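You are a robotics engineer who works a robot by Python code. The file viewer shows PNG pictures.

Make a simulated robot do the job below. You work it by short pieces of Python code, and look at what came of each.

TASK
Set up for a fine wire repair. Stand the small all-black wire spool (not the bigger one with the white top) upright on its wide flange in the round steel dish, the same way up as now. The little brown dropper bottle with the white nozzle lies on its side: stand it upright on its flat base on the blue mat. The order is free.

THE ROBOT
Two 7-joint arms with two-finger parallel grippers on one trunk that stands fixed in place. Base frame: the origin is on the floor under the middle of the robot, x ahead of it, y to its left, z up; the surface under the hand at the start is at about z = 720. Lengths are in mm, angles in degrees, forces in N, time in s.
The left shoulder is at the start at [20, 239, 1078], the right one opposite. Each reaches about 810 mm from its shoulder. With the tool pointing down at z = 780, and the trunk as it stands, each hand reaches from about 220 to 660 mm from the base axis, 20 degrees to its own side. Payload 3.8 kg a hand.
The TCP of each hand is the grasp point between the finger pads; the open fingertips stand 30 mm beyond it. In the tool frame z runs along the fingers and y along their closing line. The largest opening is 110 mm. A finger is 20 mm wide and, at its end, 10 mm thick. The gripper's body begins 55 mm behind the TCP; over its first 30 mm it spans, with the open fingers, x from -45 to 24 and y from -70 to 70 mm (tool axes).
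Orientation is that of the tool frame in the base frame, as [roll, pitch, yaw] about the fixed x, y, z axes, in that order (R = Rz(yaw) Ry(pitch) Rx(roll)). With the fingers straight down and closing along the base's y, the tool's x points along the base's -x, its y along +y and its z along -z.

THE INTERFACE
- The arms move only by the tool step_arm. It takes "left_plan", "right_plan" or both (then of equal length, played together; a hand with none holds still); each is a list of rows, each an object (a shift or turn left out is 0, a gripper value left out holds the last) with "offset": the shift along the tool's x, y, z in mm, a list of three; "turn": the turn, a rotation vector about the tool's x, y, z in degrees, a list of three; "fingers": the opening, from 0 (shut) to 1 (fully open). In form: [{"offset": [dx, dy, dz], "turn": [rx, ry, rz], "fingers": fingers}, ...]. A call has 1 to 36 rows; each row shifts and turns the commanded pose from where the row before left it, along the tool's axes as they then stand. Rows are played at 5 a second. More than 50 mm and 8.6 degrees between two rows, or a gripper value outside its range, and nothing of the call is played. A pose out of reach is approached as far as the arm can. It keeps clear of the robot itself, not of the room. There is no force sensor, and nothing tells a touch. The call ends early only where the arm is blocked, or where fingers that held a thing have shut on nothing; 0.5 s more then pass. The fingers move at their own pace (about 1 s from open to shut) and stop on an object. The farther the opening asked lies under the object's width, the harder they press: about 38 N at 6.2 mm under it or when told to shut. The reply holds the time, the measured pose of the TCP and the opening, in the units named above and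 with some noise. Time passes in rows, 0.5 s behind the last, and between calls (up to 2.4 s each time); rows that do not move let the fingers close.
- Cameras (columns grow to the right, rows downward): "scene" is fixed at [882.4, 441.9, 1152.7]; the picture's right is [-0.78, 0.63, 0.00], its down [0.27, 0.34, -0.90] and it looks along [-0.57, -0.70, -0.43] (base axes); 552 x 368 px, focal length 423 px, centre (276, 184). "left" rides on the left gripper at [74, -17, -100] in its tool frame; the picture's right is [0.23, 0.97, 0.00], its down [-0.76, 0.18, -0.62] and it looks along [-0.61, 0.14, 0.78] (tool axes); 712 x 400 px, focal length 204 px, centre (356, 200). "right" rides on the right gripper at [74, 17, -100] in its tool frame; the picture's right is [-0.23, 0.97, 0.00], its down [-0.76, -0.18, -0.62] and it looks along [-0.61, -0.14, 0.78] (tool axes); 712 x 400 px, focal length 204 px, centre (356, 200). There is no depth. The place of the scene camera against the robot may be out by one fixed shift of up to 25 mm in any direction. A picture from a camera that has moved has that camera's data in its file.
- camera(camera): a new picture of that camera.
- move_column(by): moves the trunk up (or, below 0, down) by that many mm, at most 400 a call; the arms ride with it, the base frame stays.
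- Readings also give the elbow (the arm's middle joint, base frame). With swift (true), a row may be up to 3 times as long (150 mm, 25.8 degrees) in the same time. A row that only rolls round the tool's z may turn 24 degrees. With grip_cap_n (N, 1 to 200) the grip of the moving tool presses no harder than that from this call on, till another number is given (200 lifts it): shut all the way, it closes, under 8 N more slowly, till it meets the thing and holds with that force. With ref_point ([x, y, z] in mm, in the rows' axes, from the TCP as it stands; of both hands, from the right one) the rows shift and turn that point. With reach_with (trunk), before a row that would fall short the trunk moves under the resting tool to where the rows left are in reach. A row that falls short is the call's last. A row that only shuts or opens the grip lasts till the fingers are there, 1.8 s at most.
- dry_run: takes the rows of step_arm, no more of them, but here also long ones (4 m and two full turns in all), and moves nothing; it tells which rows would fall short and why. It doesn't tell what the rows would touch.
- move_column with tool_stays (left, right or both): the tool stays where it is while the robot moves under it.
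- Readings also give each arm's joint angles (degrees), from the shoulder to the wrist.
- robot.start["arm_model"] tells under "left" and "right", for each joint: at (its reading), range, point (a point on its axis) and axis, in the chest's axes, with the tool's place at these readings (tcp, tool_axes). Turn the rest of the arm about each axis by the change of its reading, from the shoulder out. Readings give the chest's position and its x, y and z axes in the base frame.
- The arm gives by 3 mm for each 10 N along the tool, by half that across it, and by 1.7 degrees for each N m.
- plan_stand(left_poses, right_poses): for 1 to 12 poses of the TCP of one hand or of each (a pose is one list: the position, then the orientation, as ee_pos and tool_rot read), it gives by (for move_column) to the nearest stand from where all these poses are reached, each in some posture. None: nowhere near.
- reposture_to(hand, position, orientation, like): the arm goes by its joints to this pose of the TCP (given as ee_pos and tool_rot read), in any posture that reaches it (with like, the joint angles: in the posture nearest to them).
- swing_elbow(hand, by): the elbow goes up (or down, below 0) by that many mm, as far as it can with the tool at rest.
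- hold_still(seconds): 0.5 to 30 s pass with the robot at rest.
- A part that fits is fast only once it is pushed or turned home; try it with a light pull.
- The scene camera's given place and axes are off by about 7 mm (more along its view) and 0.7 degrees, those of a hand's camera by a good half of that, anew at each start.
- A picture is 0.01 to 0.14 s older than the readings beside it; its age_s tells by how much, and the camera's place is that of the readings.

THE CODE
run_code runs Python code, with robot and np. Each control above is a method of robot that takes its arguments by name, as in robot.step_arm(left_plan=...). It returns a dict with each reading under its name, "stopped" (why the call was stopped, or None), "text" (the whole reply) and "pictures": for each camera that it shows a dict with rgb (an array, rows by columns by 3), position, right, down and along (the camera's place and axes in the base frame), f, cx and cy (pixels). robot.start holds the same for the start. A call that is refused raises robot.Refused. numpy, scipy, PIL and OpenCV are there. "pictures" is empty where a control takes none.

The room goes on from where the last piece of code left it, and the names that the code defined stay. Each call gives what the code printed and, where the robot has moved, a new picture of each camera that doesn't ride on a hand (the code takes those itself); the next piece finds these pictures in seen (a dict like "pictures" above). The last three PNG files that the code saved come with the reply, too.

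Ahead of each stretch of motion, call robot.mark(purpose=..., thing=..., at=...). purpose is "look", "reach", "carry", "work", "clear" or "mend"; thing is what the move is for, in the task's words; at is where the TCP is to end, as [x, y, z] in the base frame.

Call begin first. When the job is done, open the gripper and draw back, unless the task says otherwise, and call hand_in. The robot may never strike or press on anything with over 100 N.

Request:
begin()

```text
The code runs in /workdir/runs/start0.
t: 0.0
left_ee_pos: [487.0, -3.0, 1046.6]
left_tool_rot: [180.0, -0.1, -179.8]
left_grip_width: 110.1
left_joint angles: [94.1, 2.7, -64.6, 67.2, 83.6, -115.2, 64.1]
left_elbow: [342.3, 228.6, 1115.8]
right_ee_pos: [322.4, -447.7, 992.5]
right_tool_rot: [179.9, 0.0, -179.9]
right_grip_width: 110.2
right_joint angles: [5.8, 112.2, -2.2, 115.6, 111.7, -84.0, 22.9]
right_elbow: [36.8, -538.2, 1200.9]
trunk travel left (down, up): [-175.0, 395.0]
chest position: [0.8, 0.9, 1077.6]
chest axes: [[1.0, 0.0002, 0.0], [-0.0002, 1.0, 0.0], [0.0, 0.0, 1.0]]
at 0 s; pictures: scene
```

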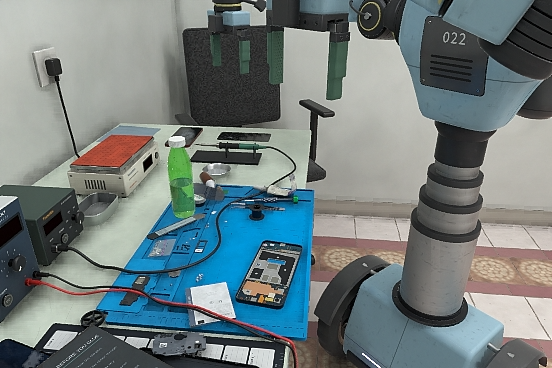

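```python
from PIL import Image
import numpy as np, cv2
print(robot.start.keys())
print(robot.start['arm_model'])
P={}
def cam(n):
    r=robot.camera(camera=n)
    return r['pictures'][n]
def save(p,name,crop=None,s=2):
    im=Image.fromarray(p['rgb'])
    if crop: im=im.crop(crop)
    im=im.resize((int(im.width*s),int(im.height*s)),Image.BICUBIC)
    im.save(name)
for n in ['scene','left','right']:
    P[n+'0']=cam(n)
    print({k:v for k,v in P[n+'0'].items() if k!='rgb'})
save(P['scene0'],'s.png',(130,110,330,260),6)
save(P['left0'],'l.png');save(P['right0'],'r.png')
```

```text
dict_keys(['stopped', 'text', 't', 'left_ee_pos', 'left_tool_rot', 'left_grip_width', 'left_joint angles', 'left_elbow', 'right_ee_pos', 'right_tool_rot', 'right_grip_width', 'right_joint angles', 'right_elbow', 'trunk travel left (down, up)', 'chest position', 'chest axes', 'pictures', 'arm_model'])
{'left': {'at': [94.08, 2.71, -64.6, 67.22, 83.6, -115.17, 64.1], 'range': [[-66.0, 170.0], [-23.0, 147.0], [-147.0, 147.0], [2.0, 144.0], [-164.0, 164.0], [-115.0, 115.0], [-172.0, 172.0]], 'point': [[20.0, 169.8, 0.0], [20.0, 238.8, 0.0], [116.4, 243.4, 6.9], [341.6, 227.4, 35.6], [406.4, 161.5, 73.1], [486.8, -3.1, 159.1], [486.7, -3.1, 104.1]], 'axis': [[0.0, -1.0, 0.0], [-0.0711, 0.0, 0.9975], [-0.9964, -0.0474, -0.071], [0.0845, -0.4285, -0.8996], [-0.397, 0.8136, -0.4248], [-0.8988, -0.4383, 0.0004], [0.0006, -0.0002, 1.0]], 'slides': [False, False, False, False, False, False, False], 'tcp': [486.7, -3.1, -30.9], 'tool_axes': [[-1.0, -0.0017, 0.0006], [-0.0017, 1.0, 0.0002], [-0.0006, 0.0002, -1.0]]}, 'right': {'at': [5.79, 112.25, -2.21, 115.65, 111.66, -84.0, 22.94], 'range': [[-66.0, 170.0], [-23.0, 147.0], [-147.0, 147.0], [2.0, 144.0], [-164.0, 164.0], [-115.0, 115.0], [-172.0, 172.0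]], 'point': [[20.0, -169.8, 0.0], [20.0, -238.8, 0.0], [16.3, -328.3, 36.4], [37.2, -537.6, 123.4], [136.2, -525.6, 124.3], [321.6, -447.2, 103.3], [321.6, -447.2, 48.3]], 'axis': [[0.0, -1.0, 0.0], [-0.9949, 0.0, -0.1009], [-0.0382, -0.9256, 0.3767], [-0.055, 0.3783, 0.924], [0.916, 0.3875, -0.1041], [0.3896, -0.921, 0.0008], [0.0007, -0.0005, -1.0]], 'slides': [False, False, False, False, False, False, False], 'tcp': [321.7, -447.3, -86.7], 'tool_axes': [[-1.0, 0.0001, -0.0007], [0.0001, 1.0, -0.0005], [0.0007, -0.0005, -1.0]]}}
{'position': array([ 882.4,  441.9, 1152.7]), 'right': array([-0.7774,  0.629 ,  0.    ]), 'down': array([ 0.2711,  0.3351, -0.9023]), 'along': array([-0.5675, -0.7015, -0.4311]), 'f': 423.0, 'cx': 276.0, 'cy': 184.0, 'age_s': 0.113}
{'position': array([ 414.2,  -20.1, 1147. ]), 'right': array([-0.2307,  0.973 ,  0.0011]), 'down': array([0.7615, 0.1798, 0.6227]), 'along': array([ 0.6058,  0.1444, -0.7825]), 'f': 203.5, 'cx': 356.0, 'cy': 200.0, 'age_s': 0.123}
{'position': array([ 249.2, -428.6, 1090.5]), 'right': array([ 0.2269,  0.974 , -0.0014]), 'down': array([ 0.761 , -0.1764,  0.6244]), 'along': array([ 0.6078, -0.1427, -0.7811]), 'f': 203.5, 'cx': 356.0, 'cy': 200.0, 'age_s': 0.139}
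at 0 s; pictures: s.png, l.png, r.png
```

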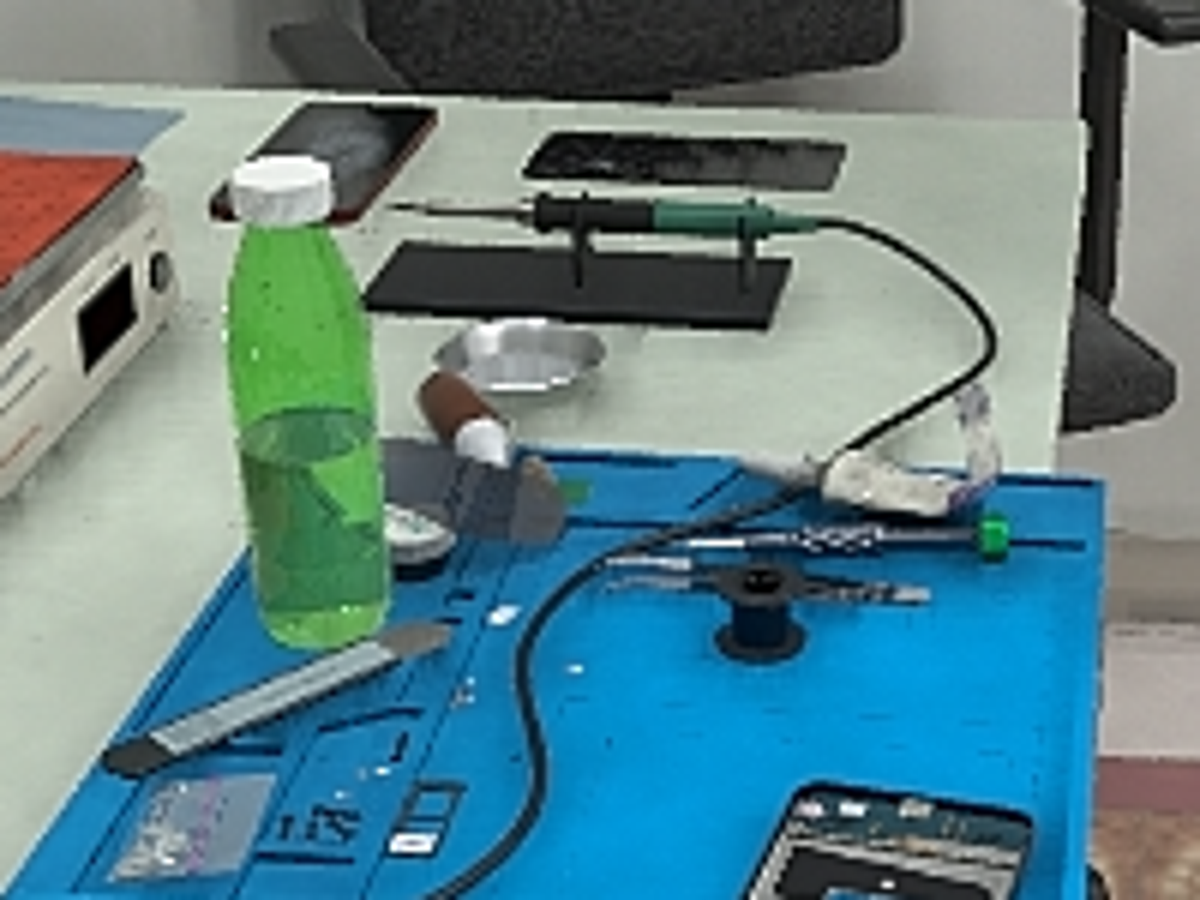

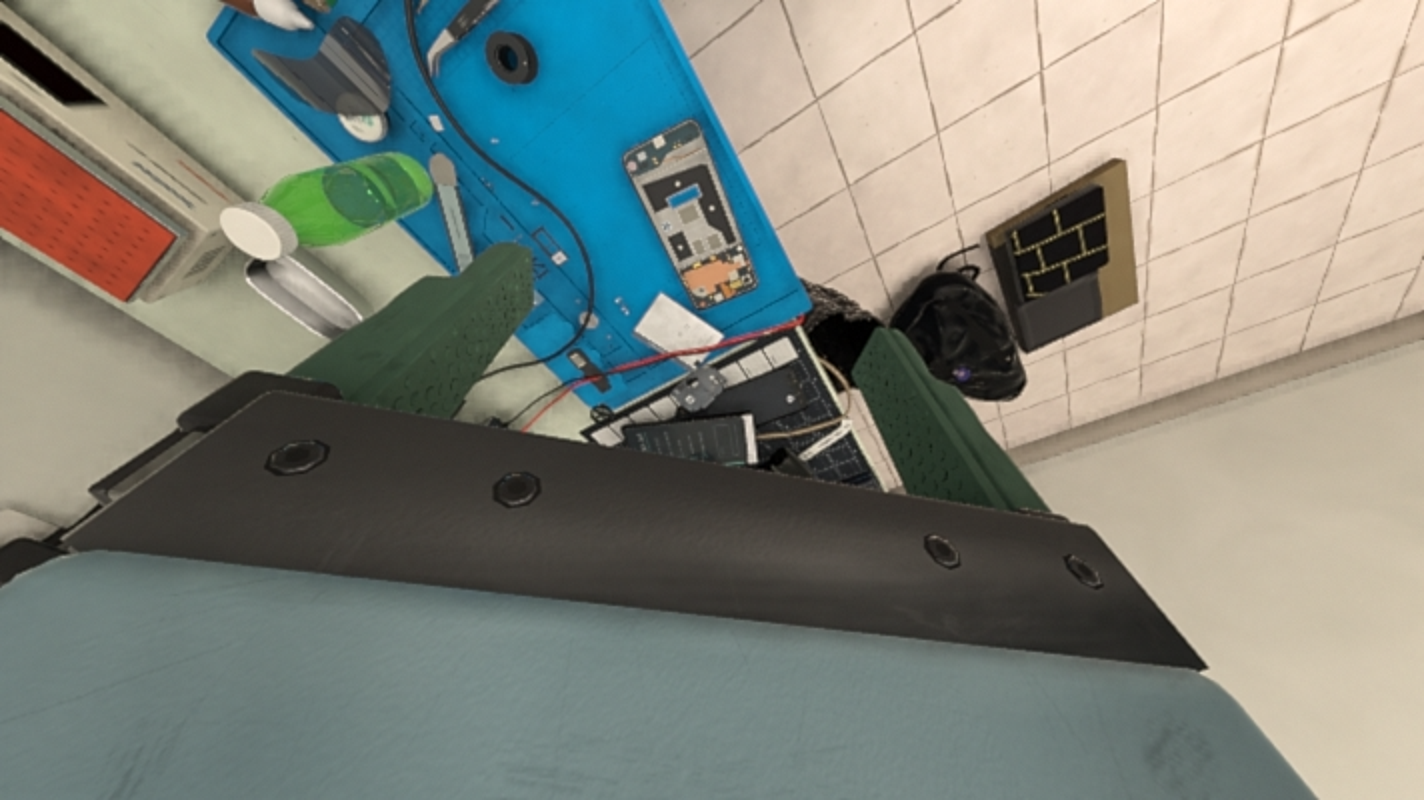

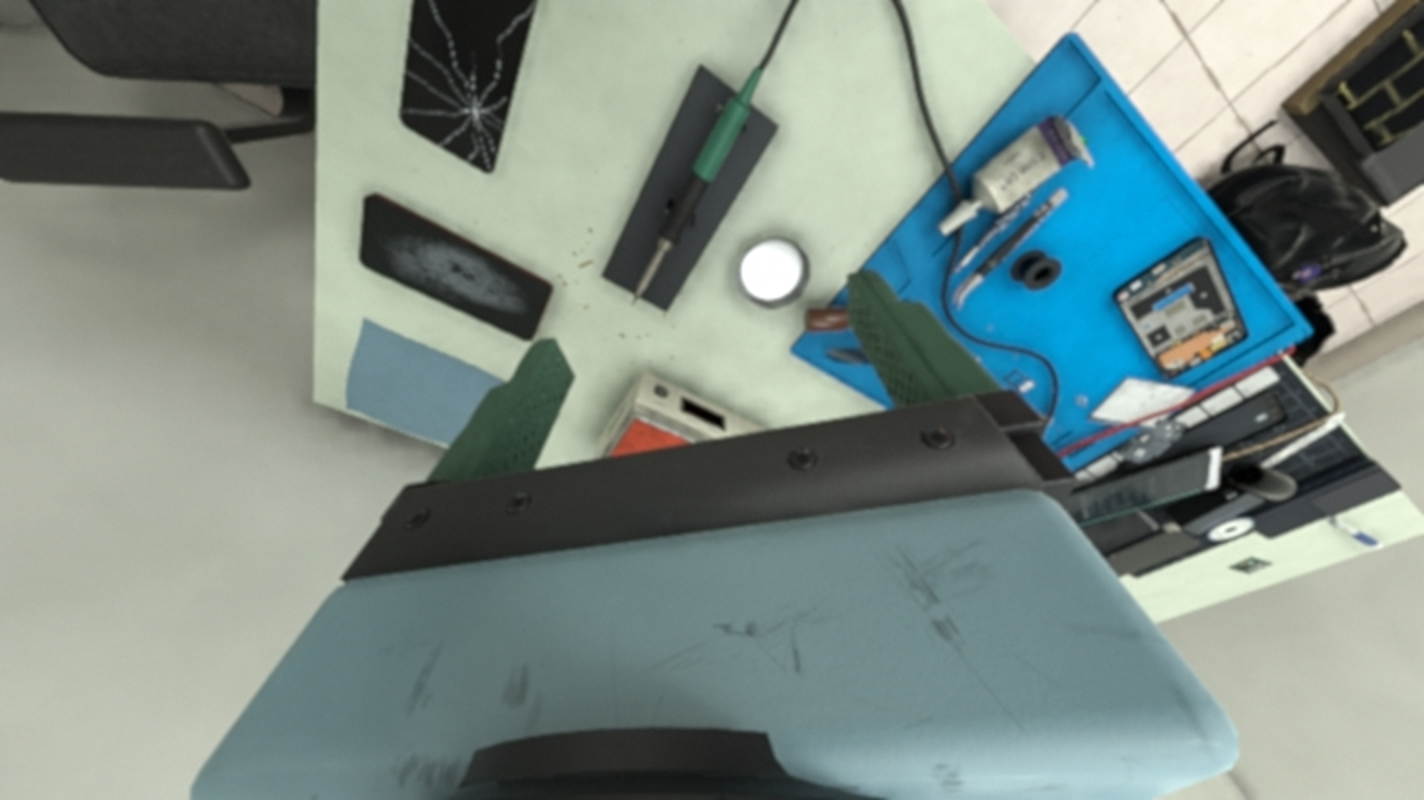

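```python
from scipy.spatial.transform import Rotation as Rot
def ray(p,u,v):
    d=np.array(p['along'])+np.array(p['right'])*(u-p['cx'])/p['f']+np.array(p['down'])*(v-p['cy'])/p['f']
    return np.array(p['position']),d/np.linalg.norm(d)
def onz(p,u,v,z):
    o,d=ray(p,u,v); return o+d*(z-o[2])/d[2]
def proj(p,X):
    X=np.asarray(X,float)-p['position']
    z=X@p['along']
    return np.stack([p['cx']+p['f']*(X@p['right'])/z,p['cy']+p['f']*(X@p['down'])/z],-1)
def tri(obs):
    A=np.zeros((3,3));b=np.zeros(3)
    for p,u,v in obs:
        o,d=ray(p,u,v);M=np.eye(3)-np.outer(d,d);A+=M;b+=M@o
    X=np.linalg.solve(A,b)
    return X.round(1),[ (proj(p,X)-[u,v]).round(1).tolist() for p,u,v in obs]
def ortho(p,name,x0,x1,y0,y1,z,s=3,grid=20):
    # x up, y left
    xs=np.arange(x1,x0,-1/s);ys=np.arange(y1,y0,-1/s)
    Y,X=np.meshgrid(ys,xs)
    uv=proj(p,np.stack([X,Y,np.full_like(X,z)],-1)).astype(np.float32)
    im=cv2.remap(p['rgb'],uv[...,0]-.5,uv[...,1]-.5,cv2.INTER_CUBIC)
    ov=im.copy()
    for x in range(int(np.ceil(x0/grid))*grid,x1,grid):
        r=int((x1-x)*s);cv2.line(ov,(0,r),(im.shape[1],r),(255,255,0),1)
    for y in range(int(np.ceil(y0/grid))*grid,y1,grid):
        c=int((y1-y)*s);cv2.line(ov,(c,0),(c,im.shape[0]),(255,255,0),1)
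    im=cv2.addWeighted(im,.75,ov,.25,0)
    for x in range(int(np.ceil(x0/grid))*grid,x1,grid):
        r=int((x1-x)*s);cv2.putText(im,str(x),(0,r),0,.4,(255,0,0),1)
    for y in range(int(np.ceil(y0/grid))*grid,y1,grid):
        c=int((y1-y)*s);cv2.putText(im,str(y),(c-15,10),0,.4,(255,0,0),1)
    Image.fromarray(im).save(name)
S,L,R=P['scene0'],P['left0'],P['right0']
print('spool top',tri([(S,130+762/6,110+581/6),(L,509/2,56/2),(R,1043/2,273/2)]))
print('spool top LR',tri([(L,509/2,56/2),(R,1043/2,273/2)]))
print('mat corner far',tri([(L,207/2,36/2),(R,791/2,350/2)]))
print('mat corner near right',tri([(S,130+1104/6,110+481/6),(R,1072/2,32/2)]))
print('mat corner near left',tri([(S,307,340),(L,812/2,307/2),(R,1312/2,332/2)]))
print('dish',tri([(S,130+520/6,110+353/6),(R,773/2,272/2)]))
print('green cap',tri([(S,130+280/6,110+170/6),(L,250/2,232/2)]))
print('brown base',tri([(S,130+440/6,110+395/6),(R,808/2,320/2)]))
ortho(L,'a.png',200,620,-380,140,722,2)
ortho(R,'b.png',200,620,-520,0,722,2)
ortho(S,'c.png',200,620,-420,100,722,2)
```

```text
spool top (array([ 440.8, -173.5,  740.8]), [[-2.5, -0.3], [-0.2, 2.1], [3.0, -4.2]])
spool top LR (array([ 442.6, -175.3,  741.1]), [[-1.4, 3.3], [1.6, -2.9]])
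mat corner far (array([ 480.7, -399.7,  732.4]), [[-0.4, 0.9], [0.2, -0.7]])
mat corner near right (array([ 276.2, -181.5,  720.8]), [[-3.4, 1.0], [6.5, -7.4]])
mat corner near left (array([589.1, 136.8, 716.6]), [[-4.1, 1.5], [-1.1, -0.1], [6.0, -2.3]])
dish (array([ 392.4, -404.9,  733.9]), [[-1.6, -0.4], [1.0, -2.2]])
green cap (array([ 549.7, -274.8,  886.1]), [[-1.5, -1.4], [3.1, -1.7]])
brown base (array([ 444.6, -379.2,  738.9]), [[-1.6, -0.5], [0.9, -1.9]])
at 0 s; pictures: a.png, b.png, c.png
```

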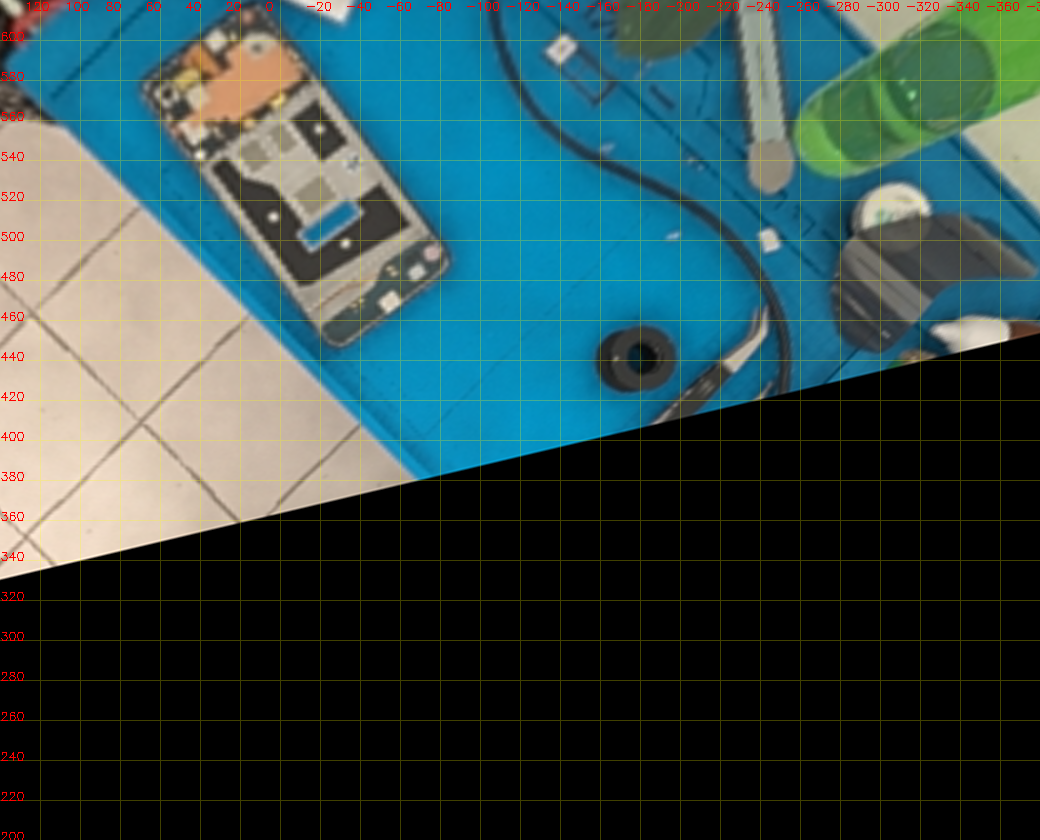

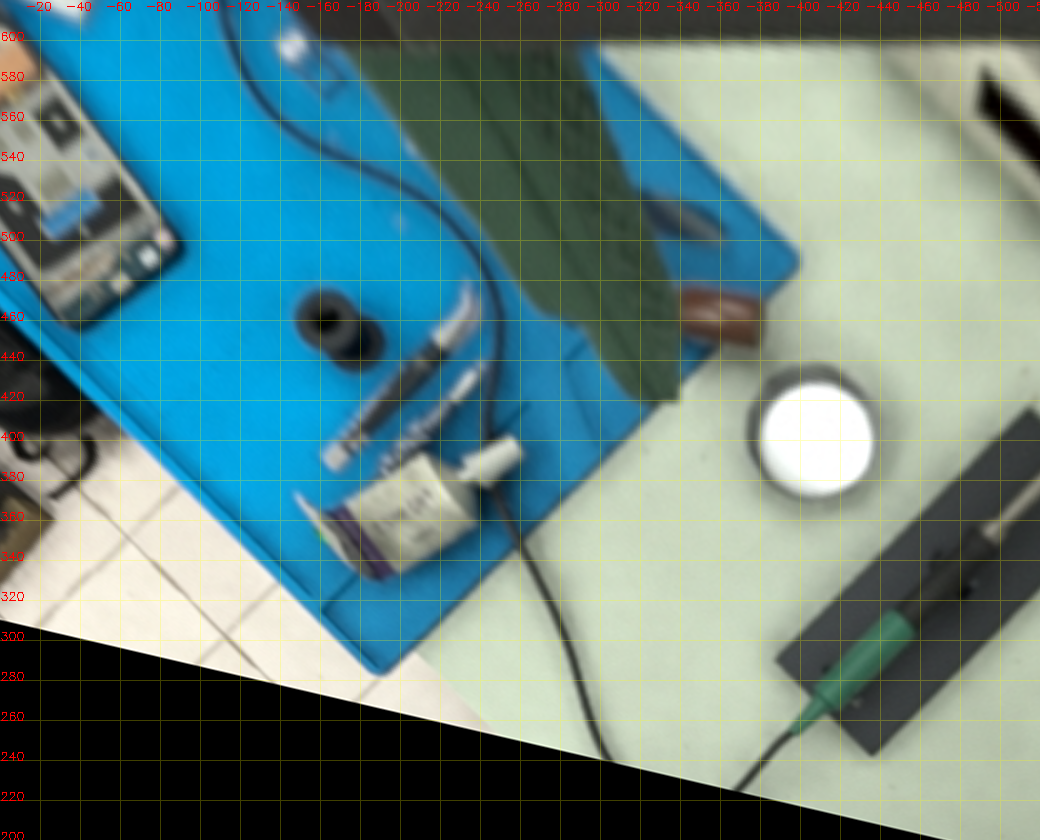

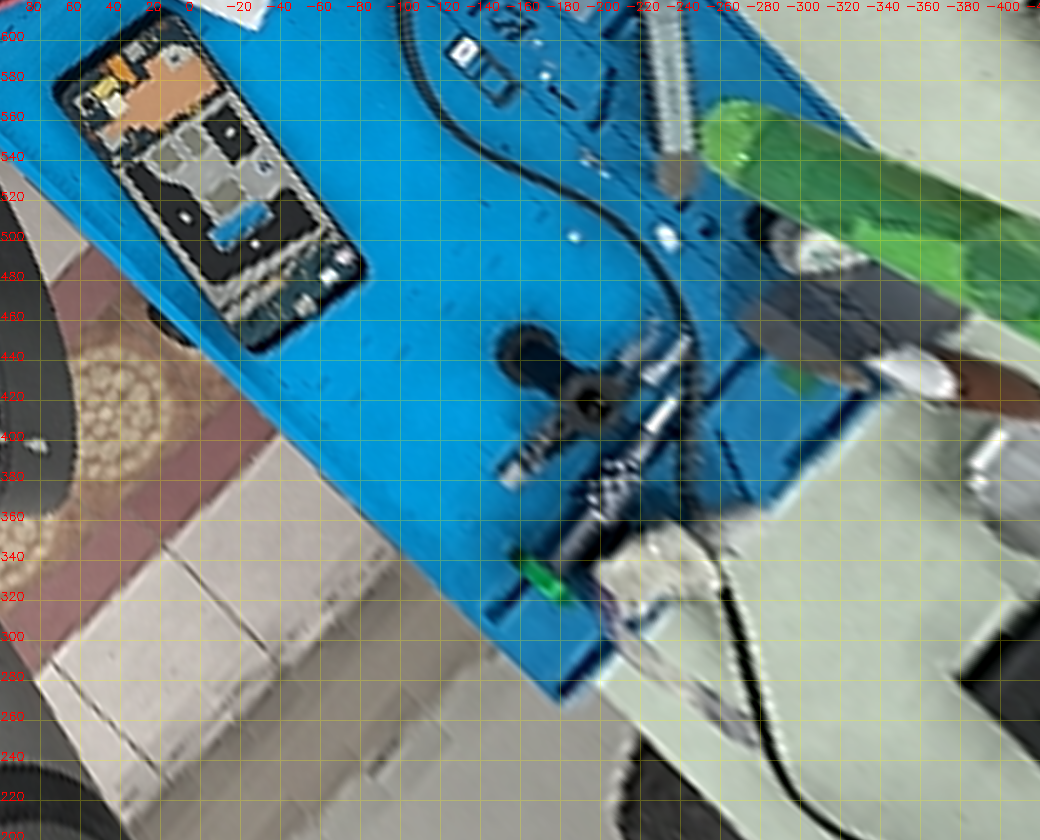

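```python
def camavg(n,k=6):
    ps=[cam(n) for i in range(k)]
    p=dict(ps[-1]); p['rgb']=np.mean([q['rgb'] for q in ps],0).round().astype(np.uint8)
    for key in ['position','right','down','along']: p[key]=np.mean([q[key] for q in ps],0)
    return p
S=camavg('scene');L=camavg('left');R=camavg('right')
save(S,'s.png',(180,0,420,130),5)
save(L,'l.png',(90,0,290,140),6)
save(R,'r.png',(350,70,550,200),6)
print(robot.camera(camera='right')['text'])
```

```text
taken
at 0 s; pictures: s.png, l.png, r.png
```

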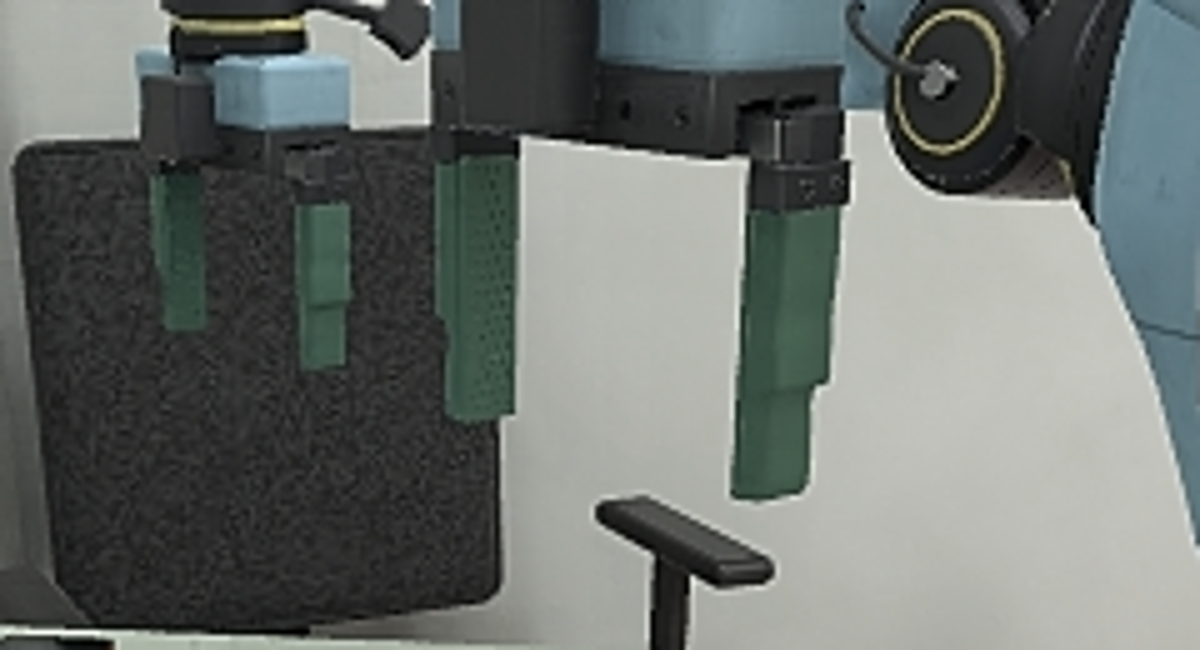

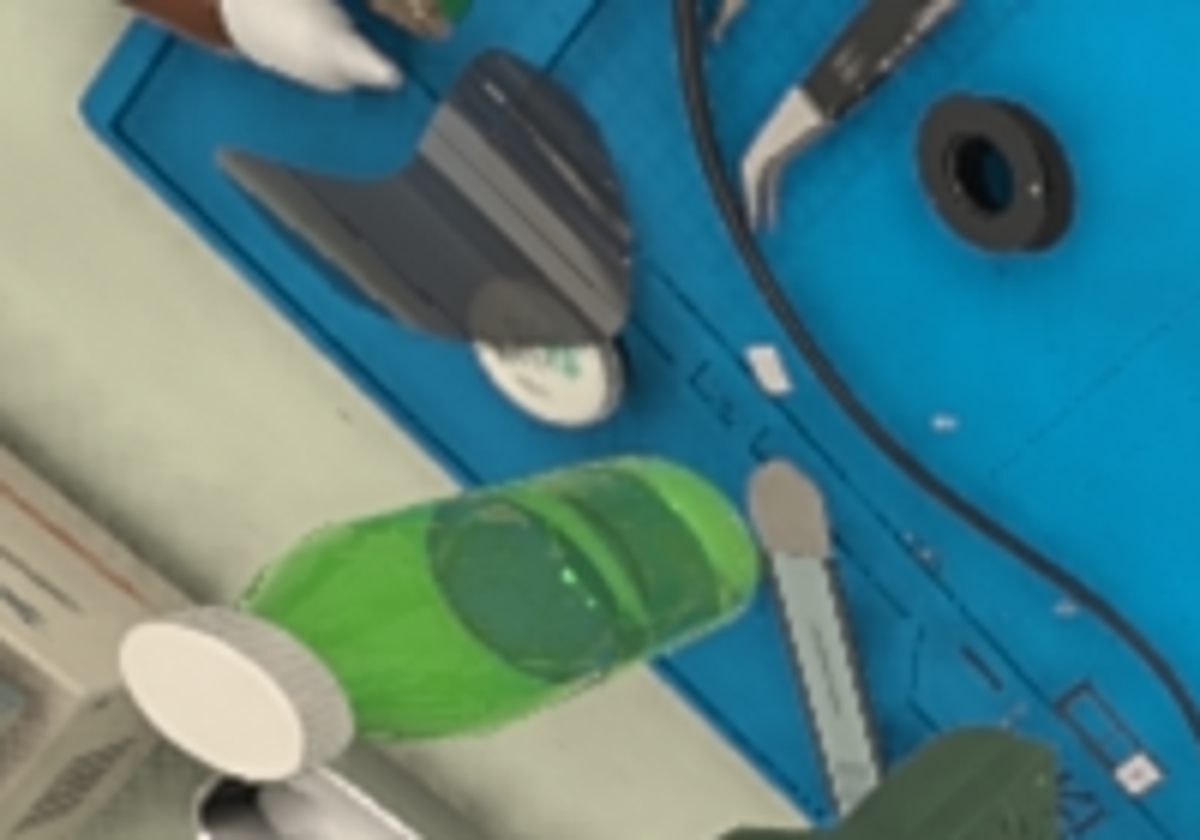

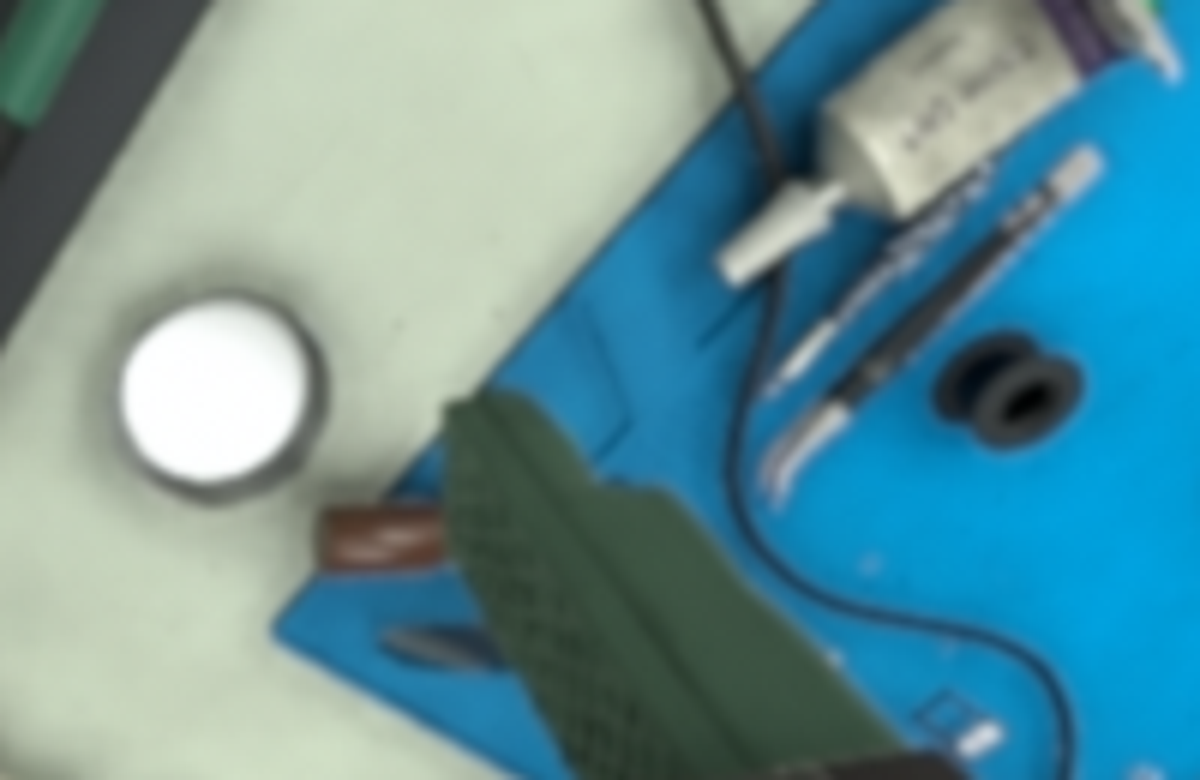

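```python
from scipy.spatial.transform import Slerp
def Rm(rpy): return Rot.from_euler('xyz',rpy,degrees=True).as_matrix()
def rpy(M): return Rot.from_matrix(M).as_euler('xyz',degrees=True)
def Rax(ax,deg): 
    ax=np.array(ax,float); return Rot.from_rotvec(ax/np.linalg.norm(ax)*np.radians(deg)).as_matrix()
def down(az):  # az: azimuth of tool x
    x=np.array([np.cos(np.radians(az)),np.sin(np.radians(az)),0]);z=np.array([0,0,-1.])
    return np.stack([x,np.cross(z,x),z],1)
def rows_from(poses,p0,R0):
    rows=[]
    for q in poses:
        p,Rr=q[0],q[1]
        r={'offset':(R0.T@(np.array(p)-p0)).tolist(),'turn':np.degrees(Rot.from_matrix(R0.T@Rr).as_rotvec()).tolist()}
        if len(q)>2 and q[2] is not None: r['fingers']=float(q[2])
        rows.append(r);p0=np.array(p,float);R0=Rr
    return rows
cur={'p':np.array(robot.start['right_ee_pos']),'R':Rm(robot.start['right_tool_rot']),'g':1.0}
Rg=down(80)@Rax([0,1,0],-28)
print(Rg.round(2))
Rp=down(55)@Rax([0,1,0],62)
print(Rp.round(2))
seq=[([442,-172,840],down(90)),([442,-172,765],down(90)),([442,-172,820],down(90)),([397,-405,820],down(90)),([397,-405,765],down(90)),([397,-405,820],down(90)),
 ([455,-325,810],Rg),([452,-352,752],Rg),([445,-330,850],Rg),([430,-150,830],Rp),([430,-150,750],Rp)]
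r=robot.dry_run(right_plan=rows_from(seq,cur['p'],cur['R']))
print(r['text'])
```

```text
[[ 0.15  0.98 -0.08]
 [ 0.87 -0.17 -0.46]
 [-0.47  0.   -0.88]]
[[ 0.27  0.82  0.51]
 [ 0.38 -0.57  0.72]
 [ 0.88  0.   -0.47]]
right hand would fall short: row 1, 2, 3, 7, 8, 9, 11 (row 1: joint 1, 2 at its end (1 is at the shoulder); short by 11.0 mm and 3.0 degrees; another posture of the arm reaches the last pose; with reach_with the robot looks for a place from which the rows are in reach)
at 0 s; pictures: scene
```

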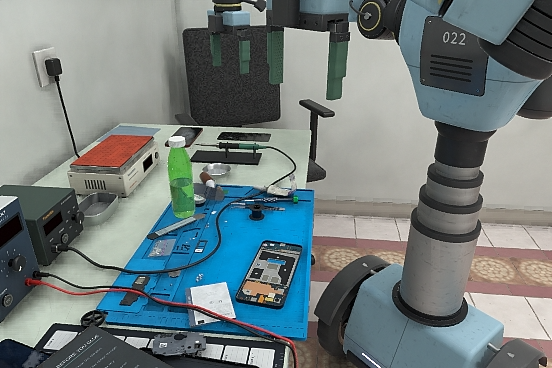

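```python
from scipy.optimize import least_squares
AM=robot.start['arm_model']
CH=np.array(robot.start['chest position'])
def fk(q,hand='right',dz=0,pts=False):
    m=AM[hand];Rr=np.eye(3);t=np.zeros(3);P_=[]
    for i in range(7):
        a=np.array(m['axis'][i]);c=np.array(m['point'][i])
        P_.append(Rr@c+t+CH+[0,0,dz])
        th=np.radians(q[i]-m['at'][i]);a=a/np.linalg.norm(a)
        K=np.array([[0,-a[2],a[1]],[a[2],0,-a[0]],[-a[1],a[0],0]])
        Ri=np.eye(3)+np.sin(th)*K+(1-np.cos(th))*K@K
        t=t+Rr@(c-Ri@c);Rr=Rr@Ri
    p=Rr@np.array(m['tcp'])+t+CH+[0,0,dz];T=Rr@np.array(m['tool_axes']).T
    return (p,T,np.array(P_)) if pts else (p,T)
def ik(p,T,q0,hand='right',dz=0,w=0.02,marg=3):
    rg=np.array(AM[hand]['range']);lo=rg[:,0]+marg;hi=rg[:,1]-marg
    q0=np.clip(q0,lo+.01,hi-.01)
    def f(q):
        pp,TT=fk(q,hand,dz)
        return np.r_[pp-p,(TT-T).ravel()*150,w*(q-q0)]
    s=least_squares(f,q0,bounds=(lo,hi),max_nfev=60)
    return s.x,np.linalg.norm(s.fun[:12])
def allik(p,T,hand='right',dz=0,n=25):
    rg=np.array(AM[hand]['range']);out=[]
    rs=np.random.RandomState(0)
    for i in range(n):
        q,e=ik(np.array(p,float),T,rs.uniform(rg[:,0],rg[:,1]),hand,dz,w=0.003)
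        if e<1: out.append(np.r_[q,fk(q,hand,dz,True)[2][3]].round().astype(int))
    return sorted(out,key=lambda a:a[-1])
np.set_printoptions(suppress=True,linewidth=160)
for nm,(p,T) in dict(spool=seq[1],dish=seq[4],grasp=seq[7],place=seq[10]).items():
    print(nm)
    for o in allik(p,T,n=20): print('  ',o)
```

```text
spool
   [  40   26  -42  100 -133  112  -44  229 -361  862]
   [  48   32  -54  100 -123  104  -37  244 -389  899]
   [  57   36  -67  100 -115   96  -33  258 -407  937]
   [  59   37  -70  100 -114   94  -32  261 -410  945]
   [  62   38  -74  100   68  -92  149  264 -413  955]
   [  63   38  -76  100 -111   91  -31  266 -414  961]
   [  80   39  -98  100   79  -77  153  286 -417 1026]
   [  86   38 -106  100  -97   72  -26  292 -413 1050]
   [  93   36 -116  100  -92   66  -25  299 -404 1079]
dish
   [  44  -18   55  104  132  112 -153  250 -162  862]
   [  17   44   -7  104 -132  112  -75  118 -459  862]
   [  17   44   -7  104   48 -112  105  118 -459  862]
   [  44  -18   55  104  132  112 -153  250 -162  862]
   [  45  -19   57  104  -50 -111   25  254 -157  868]
   [  18   46   -9  104 -129  110  -73  117 -467  871]
   [  47  -20   59  104  -52 -109   24  259 -152  876]
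   [  47  -20   59  104  128  109 -156  259 -152  876]
   [  34   66  -42  104 -110   90  -61  123 -524  966]
   [  38   67  -47  104 -109   88  -60  125 -527  976]
   [  39   68  -49  104   72  -87  120  126 -528  980]
   [  58   72  -73  104 -103   79  -58  135 -535 1017]
   [  60   72  -75  104 -102   79  -58  136 -535 1020]
   [  68   72  -86  104 -100   76  -57  140 -536 1033]
   [  78   72  -98  104   82  -73  123  145 -536 1048]
grasp
   [  28   -7   13   92  -44 -112   73  197 -202  808]
   [  31  -16   23   92  124  104 -114  205 -158  824]
   [  32  -19   26   92  -59 -102   64  208 -145  830]
   [  33  -20   28   92  120  101 -116  209 -141  833]
   [  33  -20   28   92  -60 -101   64  209 -141  833]
   [  33  -20   28   92  120  101 -116  209 -141  833]
   [  51   43  -61   92 -136  112  -43  226 -440  930]
   [  51   43  -61   92 -136  112  -43  226 -440  930]
   [  56   45  -69   92 -131  109  -39  232 -447  949]
   [  60   46  -74   92 -128  107  -38  236 -449  961]
   [  60   46  -75   92   53 -106  143  237 -450  963]
   [  85   45 -110   92 -109   90  -29  266 -447 1044]
   [  88   44 -116   92 -107   88  -28  270 -443 1056]
   [  90   43 -119   92   75  -86  153  273 -440 1064]
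place
   [   4  -14   21  112 -135   92  -68   70 -168  765]
   [  -1   15   -2  112 -119   66  -49   46 -321  766]
   [   9   44  -30  112   70  -37  148   83 -450  841]
   [  11   46  -34  112 -110   34  -30   88 -458  850]
   [  12   47  -35  112 -110   32  -29   92 -462  855]
   [  12   48  -37  112 -110   32  -29   93 -465  858]
   [  18   52  -46  112 -110   26  -24  108 -479  880]
   [  18   52  -46  112 -110   26  -24  108 -479  881]
   [  30   57  -61  112 -113   17  -16  131 -494  914]
   [  48   60  -85  112   48   -8 -169  162 -503  956]
   [  51   60  -88  112 -140    7   20  167 -503  962]
   [  57   60  -95  112   20   -6 -138  175 -503  973]
   [  84   54 -130  112  -66  -15  -42  226 -485 1036]
   [  84   54 -130  112  114   16  139  227 -484 1037]
   [  87   52 -134  112  -68  -18  -38  234 -480 1045]
at 0 s; pictures: none, as the robot has not moved
```

```python
q0=np.array(robot.start['right_joint angles'])
for az in (90,110,135):
    q1,e=ik(np.array([442,-174,840.]),down(az),np.array([60,42,-65,105,70,-95,130.]))
    print(az,q1.round(),e)
    for s in np.linspace(0,1,9):
        p,T,pp=fk(q0+(q1-q0)*s,pts=True);print('   ',p.round(),T[:,2].round(2),pp[3].round(),pp[5].round())
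for az in (55,70,85,100):
  for pos in ([430,-150,750],[470,-170,750]):
    T=down(az)@Rax([0,1,0],60)
    for like in ([10,44,-30,112,70,-37,148],[30,60,-60,112,70,-37,148],[50,62,-85,112,70,-37,148]):
        q,e=ik(np.array(pos,float),T,np.array(like,float));print(az,pos,q.round(),round(e,1),fk(q,pts=True)[2][3].round())
```

```text
90 [  64.   37.  -64.  104.   72. -104.  150.] 0.003172046168019663
    [ 323. -446.  991.] [ 0.  0. -1.] [  38. -537. 1201.] [ 322. -447. 1181.]
    [ 322. -458.  956.] [ 0.    0.07 -1.  ] [  34. -553. 1149.] [ 322. -472. 1145.]
    [ 329. -452.  918.] [-0.01  0.14 -0.99] [  44. -560. 1097.] [ 331. -478. 1106.]
    [ 343. -429.  882.] [-0.03  0.19 -0.98] [  66. -557. 1049.] [ 349. -465. 1068.]
    [ 363. -392.  853.] [-0.06  0.22 -0.97] [  99. -545. 1009.] [ 374. -433. 1038.]
    [ 386. -344.  834.] [-0.08  0.21 -0.97] [ 139. -523.  980.] [ 401. -384. 1020.]
    [ 408. -289.  826.] [-0.09  0.17 -0.98] [ 184. -493.  963.] [ 424. -322. 1013.]
    [ 427. -231.  829.] [-0.06  0.1  -0.99] [ 230. -455.  959.] [ 439. -250. 1017.]
    [ 442. -174.  840.] [ 0.  0. -1.] [ 271. -412.  969.] [ 442. -174. 1030.]
110 [  65.   38.  -66.  104.   73. -102.  130.] 0.0014660093958303443
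    [ 323. -446.  991.] [ 0.  0. -1.] [  38. -537. 1201.] [ 322. -447. 1181.]
    [ 322. -458.  956.] [ 0.    0.08 -1.  ] [  34. -553. 1149.] [ 322. -472. 1145.]
    [ 329. -451.  918.] [-0.01  0.14 -0.99] [  43. -560. 1098.] [ 331. -478. 1106.]
    [ 343. -428.  882.] [-0.03  0.2  -0.98] [  65. -557. 1050.] [ 349. -465. 1068.]
    [ 363. -390.  853.] [-0.06  0.22 -0.97] [  99. -545. 1011.] [ 374. -432. 1038.]
    [ 386. -342.  835.] [-0.08  0.22 -0.97] [ 140. -523.  982.] [ 401. -383. 1020.]
    [ 408. -288.  827.] [-0.09  0.18 -0.98] [ 185. -494.  966.] [ 425. -321. 1013.]
    [ 427. -230.  829.] [-0.06  0.1  -0.99] [ 230. -457.  964.] [ 439. -250. 1018.]
    [ 442. -174.  840.] [ 0.  0. -1.] [ 272. -414.  974.] [ 442. -174. 1030.]
135 [  67.   38.  -68.  104.   74. -101.  106.] 0.0037538820946267926
    [ 323. -446.  991.] [ 0.  0. -1.] [  38. -537. 1201.] [ 322. -447. 1181.]
    [ 322. -458.  956.] [ 0.    0.08 -1.  ] [  34. -553. 1150.] [ 321. -472. 1145.]
    [ 329. -451.  917.] [-0.01  0.15 -0.99] [  43. -560. 1098.] [ 331. -479. 1105.]
    [ 344. -427.  882.] [-0.03  0.2  -0.98] [  65. -557. 1051.] [ 349. -465. 1068.]
    [ 364. -389.  854.] [-0.06  0.23 -0.97] [  99. -545. 1012.] [ 374. -432. 1038.]
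    [ 386. -340.  835.] [-0.08  0.22 -0.97] [ 140. -524.  984.] [ 401. -383. 1020.]
    [ 408. -286.  827.] [-0.09  0.18 -0.98] [ 186. -495.  970.] [ 425. -320. 1013.]
    [ 427. -229.  830.] [-0.06  0.1  -0.99] [ 231. -458.  969.] [ 439. -249. 1018.]
    [ 442. -174.  840.] [ 0.  0. -1.] [ 273. -416.  981.] [ 442. -174. 1030.]
55 [430, -150, 750] [ 10.  44. -31. 112.  67. -39. 151.] 0.0 [  86. -450.  842.]
55 [430, -150, 750] [ 24.  54. -52. 112.  67. -25. 162.] 0.0 [ 120. -486.  895.]
55 [430, -150, 750] [ 32.  57. -63. 112.  64. -19. 169.] 0.0 [ 136. -495.  919.]
55 [470, -170, 750] [ 15.  42. -31. 104.  76. -41. 143.] 0.0 [ 111. -444.  845.]
55 [470, -170, 750] [ 29.  53. -53. 104.  82. -26. 148.] 0.0 [ 141. -481.  901.]
55 [470, -170, 750] [ 45.  57. -75. 104.  87. -15. 151.] 0.0 [ 166. -494.  944.]
70 [430, -150, 750] [ 15.  42. -30. 104.  88. -50. 126.] 0.0 [ 109. -444.  844.]
70 [430, -150, 750] [ 26.  52. -48. 104.  98. -37. 125.] 0.0 [ 133. -477.  890.]
70 [430, -150, 750] [ 36.  56. -63. 104. 106. -29. 122.] 0.0 [ 152. -490.  922.]
70 [470, -170, 750] [ 20.  39. -28.  94.  92. -56. 120.] 0.0 [ 134. -430.  843.]
70 [470, -170, 750] [ 28.  47. -44.  94. 102. -45. 119.] 0.0 [ 150. -461.  882.]
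70 [470, -170, 750] [ 37.  52. -58.  94. 111. -37. 115.] 0.0 [ 164. -476.  912.]
85 [430, -150, 750] [ 21.  38. -29.  95.  97. -67. 111.] 0.0 [ 138. -425.  841.]
85 [430, -150, 750] [ 29.  46. -45.  95. 107. -56. 108.] 0.0 [ 154. -455.  878.]
85 [430, -150, 750] [ 37.  51. -58.  95. 116. -49. 105.] 0.0 [ 169. -471.  909.]
85 [470, -170, 750] [ 27.  35. -28.  83.  98. -72. 106.] 0.0 [ 166. -410.  845.]
85 [470, -170, 750] [ 33.  42. -43.  83. 109. -63. 104.] 0.0 [ 177. -438.  877.]
85 [470, -170, 750] [ 40.  46. -55.  83. 118. -56. 100.] 0.0 [ 188. -454.  905.]
100 [430, -150, 750] [ 28.  34. -31.  84. 100. -82. 100.] 0.0 [ 174. -403.  845.]
100 [430, -150, 750] [ 35.  40. -46.  84. 111. -73.  97.] 0.0 [ 186. -431.  877.]
100 [430, -150, 750] [ 42.  45. -59.  84. 120. -66.  94.] 0.0 [ 198. -447.  905.]
100 [470, -170, 750] [ 35.  30. -30.  71. 100. -88.  94.] 0.0 [ 205. -386.  856.]
100 [470, -170, 750] [ 40.  36. -44.  71. 111. -80.  92.] 0.0 [ 213. -411.  883.]
100 [470, -170, 750] [ 46.  40. -57.  71. 120. -74.  89.] 0.0 [ 221. -426.  906.]
at 0 s; pictures: none, as the robot has not moved
```

```python
robot.mark(purpose='reach',thing='small all-black wire spool',at=[442,-173,762])
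T=down(100)
r=robot.reposture_to(hand='right',position=[442,-173,840],orientation=rpy(T).tolist(),like=[68,38,-72,104,75,-98,141])
print(r['text'])
cur={'p':np.array([442,-173,840.]),'R':T,'g':1.0}
R1=camavg('right');L1=camavg('left');S1=camavg('scene')
st1=r
save(R1,'r.png');save(L1,'l.png')
```

```text
t: 3.0
left_ee_pos: [486.9, -3.0, 1046.6]
left_tool_rot: [180.0, -0.1, -179.8]
left_grip_width: 110.1
left_joint angles: [94.0, 2.7, -64.6, 67.3, 83.6, -115.1, 64.1]
left_elbow: [341.3, 227.7, 1113.3]
right_ee_pos: [441.1, -173.4, 839.3]
right_tool_rot: [180.0, 0.2, 100.1]
right_grip_width: 110.2
right_joint angles: [70.7, 38.9, -73.2, 103.7, 76.3, -97.8, 141.5]
right_elbow: [277.2, -419.4, 997.3]
trunk travel left (down, up): [-175.0, 395.0]
chest position: [0.3, 0.3, 1077.7]
chest axes: [[1.0, 0.0001, 0.0], [-0.0001, 1.0, 0.0], [0.0, 0.0, 1.0]]
at 3 s; pictures: scene, r.png, l.png
```

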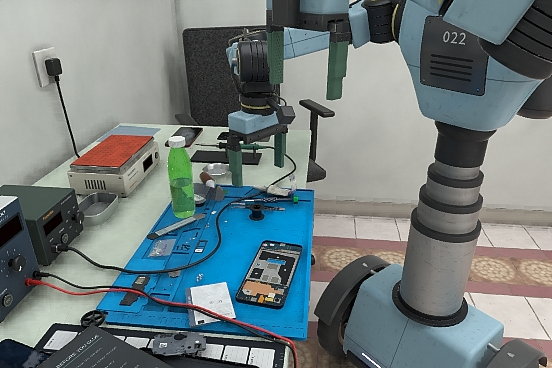

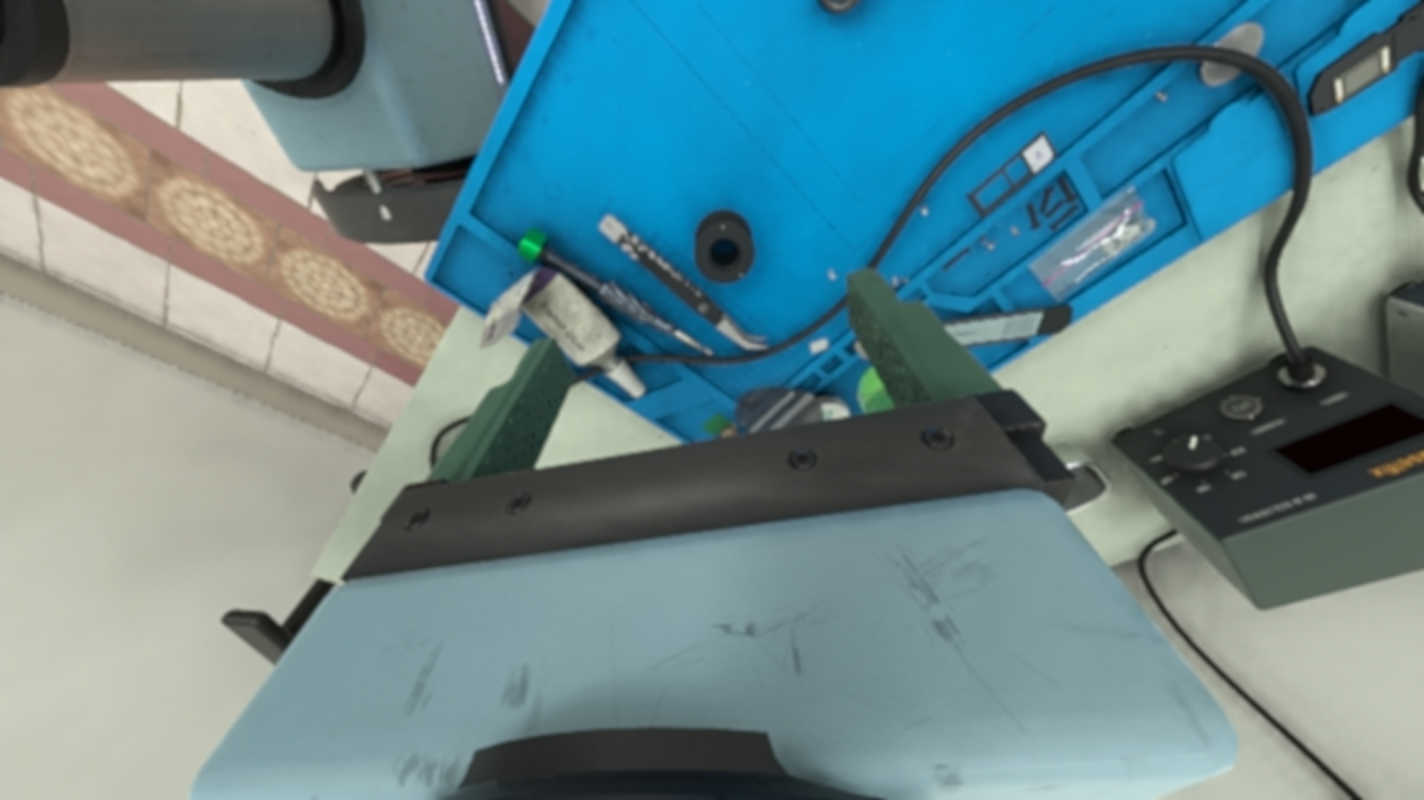

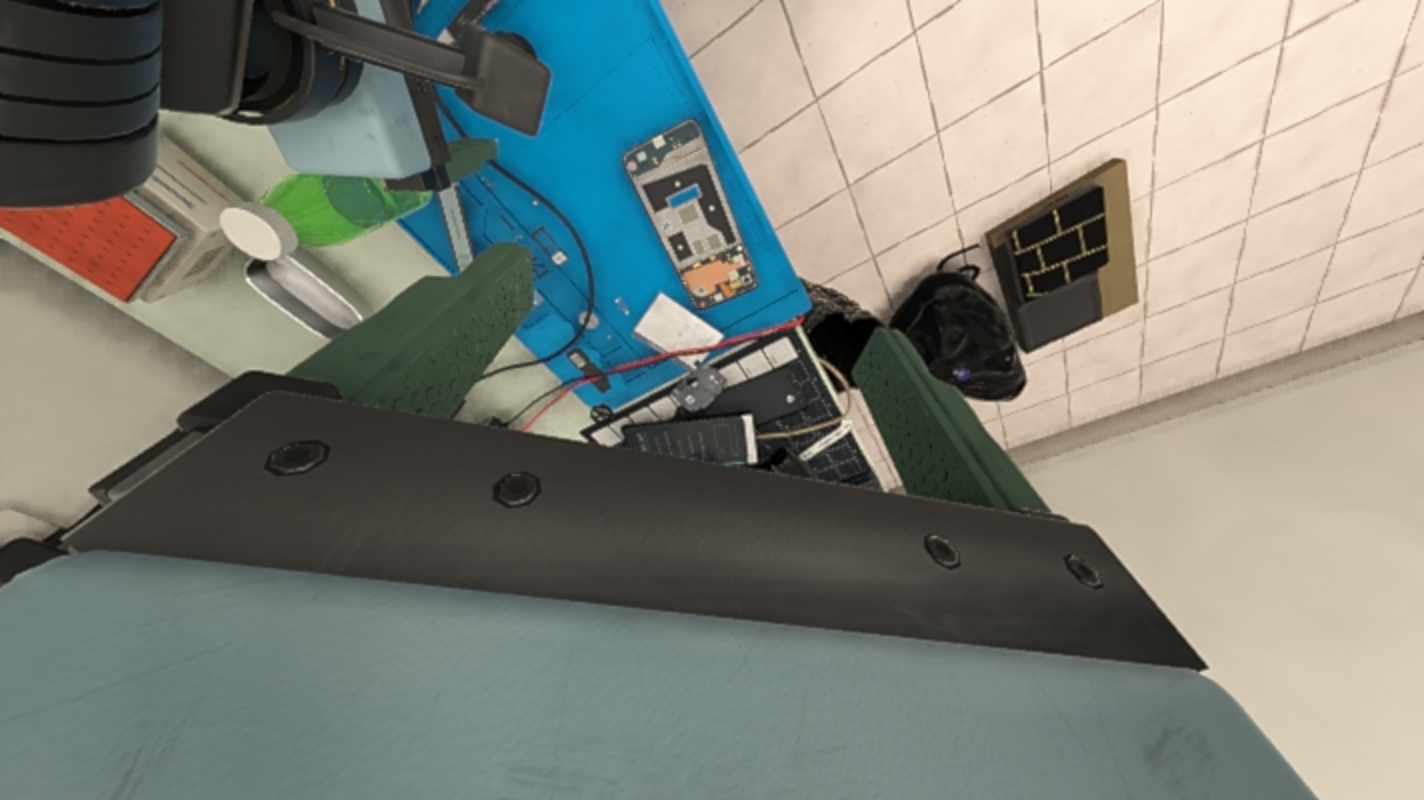

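```python
def view(p,name,crop,s,pts=None,lines=None):
    im=Image.fromarray(p['rgb']).crop(crop);im=np.array(im.resize((im.width*s,im.height*s),Image.BICUBIC))
    o=np.array(crop[:2])
    for X in (pts if pts is not None else []):
        uv=(proj(p,X)-o)*s;cv2.circle(im,tuple(int(round(a)) for a in uv),3,(255,0,0),-1)
    for ln in (lines or []):
        uv=((proj(p,np.array(ln))-o)*s).round().astype(np.int32);cv2.polylines(im,[uv],False,(255,255,0),1)
    Image.fromarray(im).save(name)
def pose(st,h='right'): return np.array(st[h+'_ee_pos']),Rm(st[h+'_tool_rot'])
def tips(st,h='right'):
    p,T=pose(st,h);w=st[h+'_grip_width']/2
    return [[p+T@np.array([x,sg*(w+y),30]) for x,y in [(-10,0),(10,0),(10,10),(-10,10),(-10,0)]] for sg in (1,-1)]
view(R1,'r.png',(200,60,560,230),4,lines=tips(st1))
view(S1,'s.png',(130,60,360,270),5,lines=tips(st1)+tips(st1,'left'))
view(L,'l.png',(90,0,470,220),4,lines=tips(st1,'left'))
```

```text
at 3 s; pictures: r.png, s.png, l.png
```

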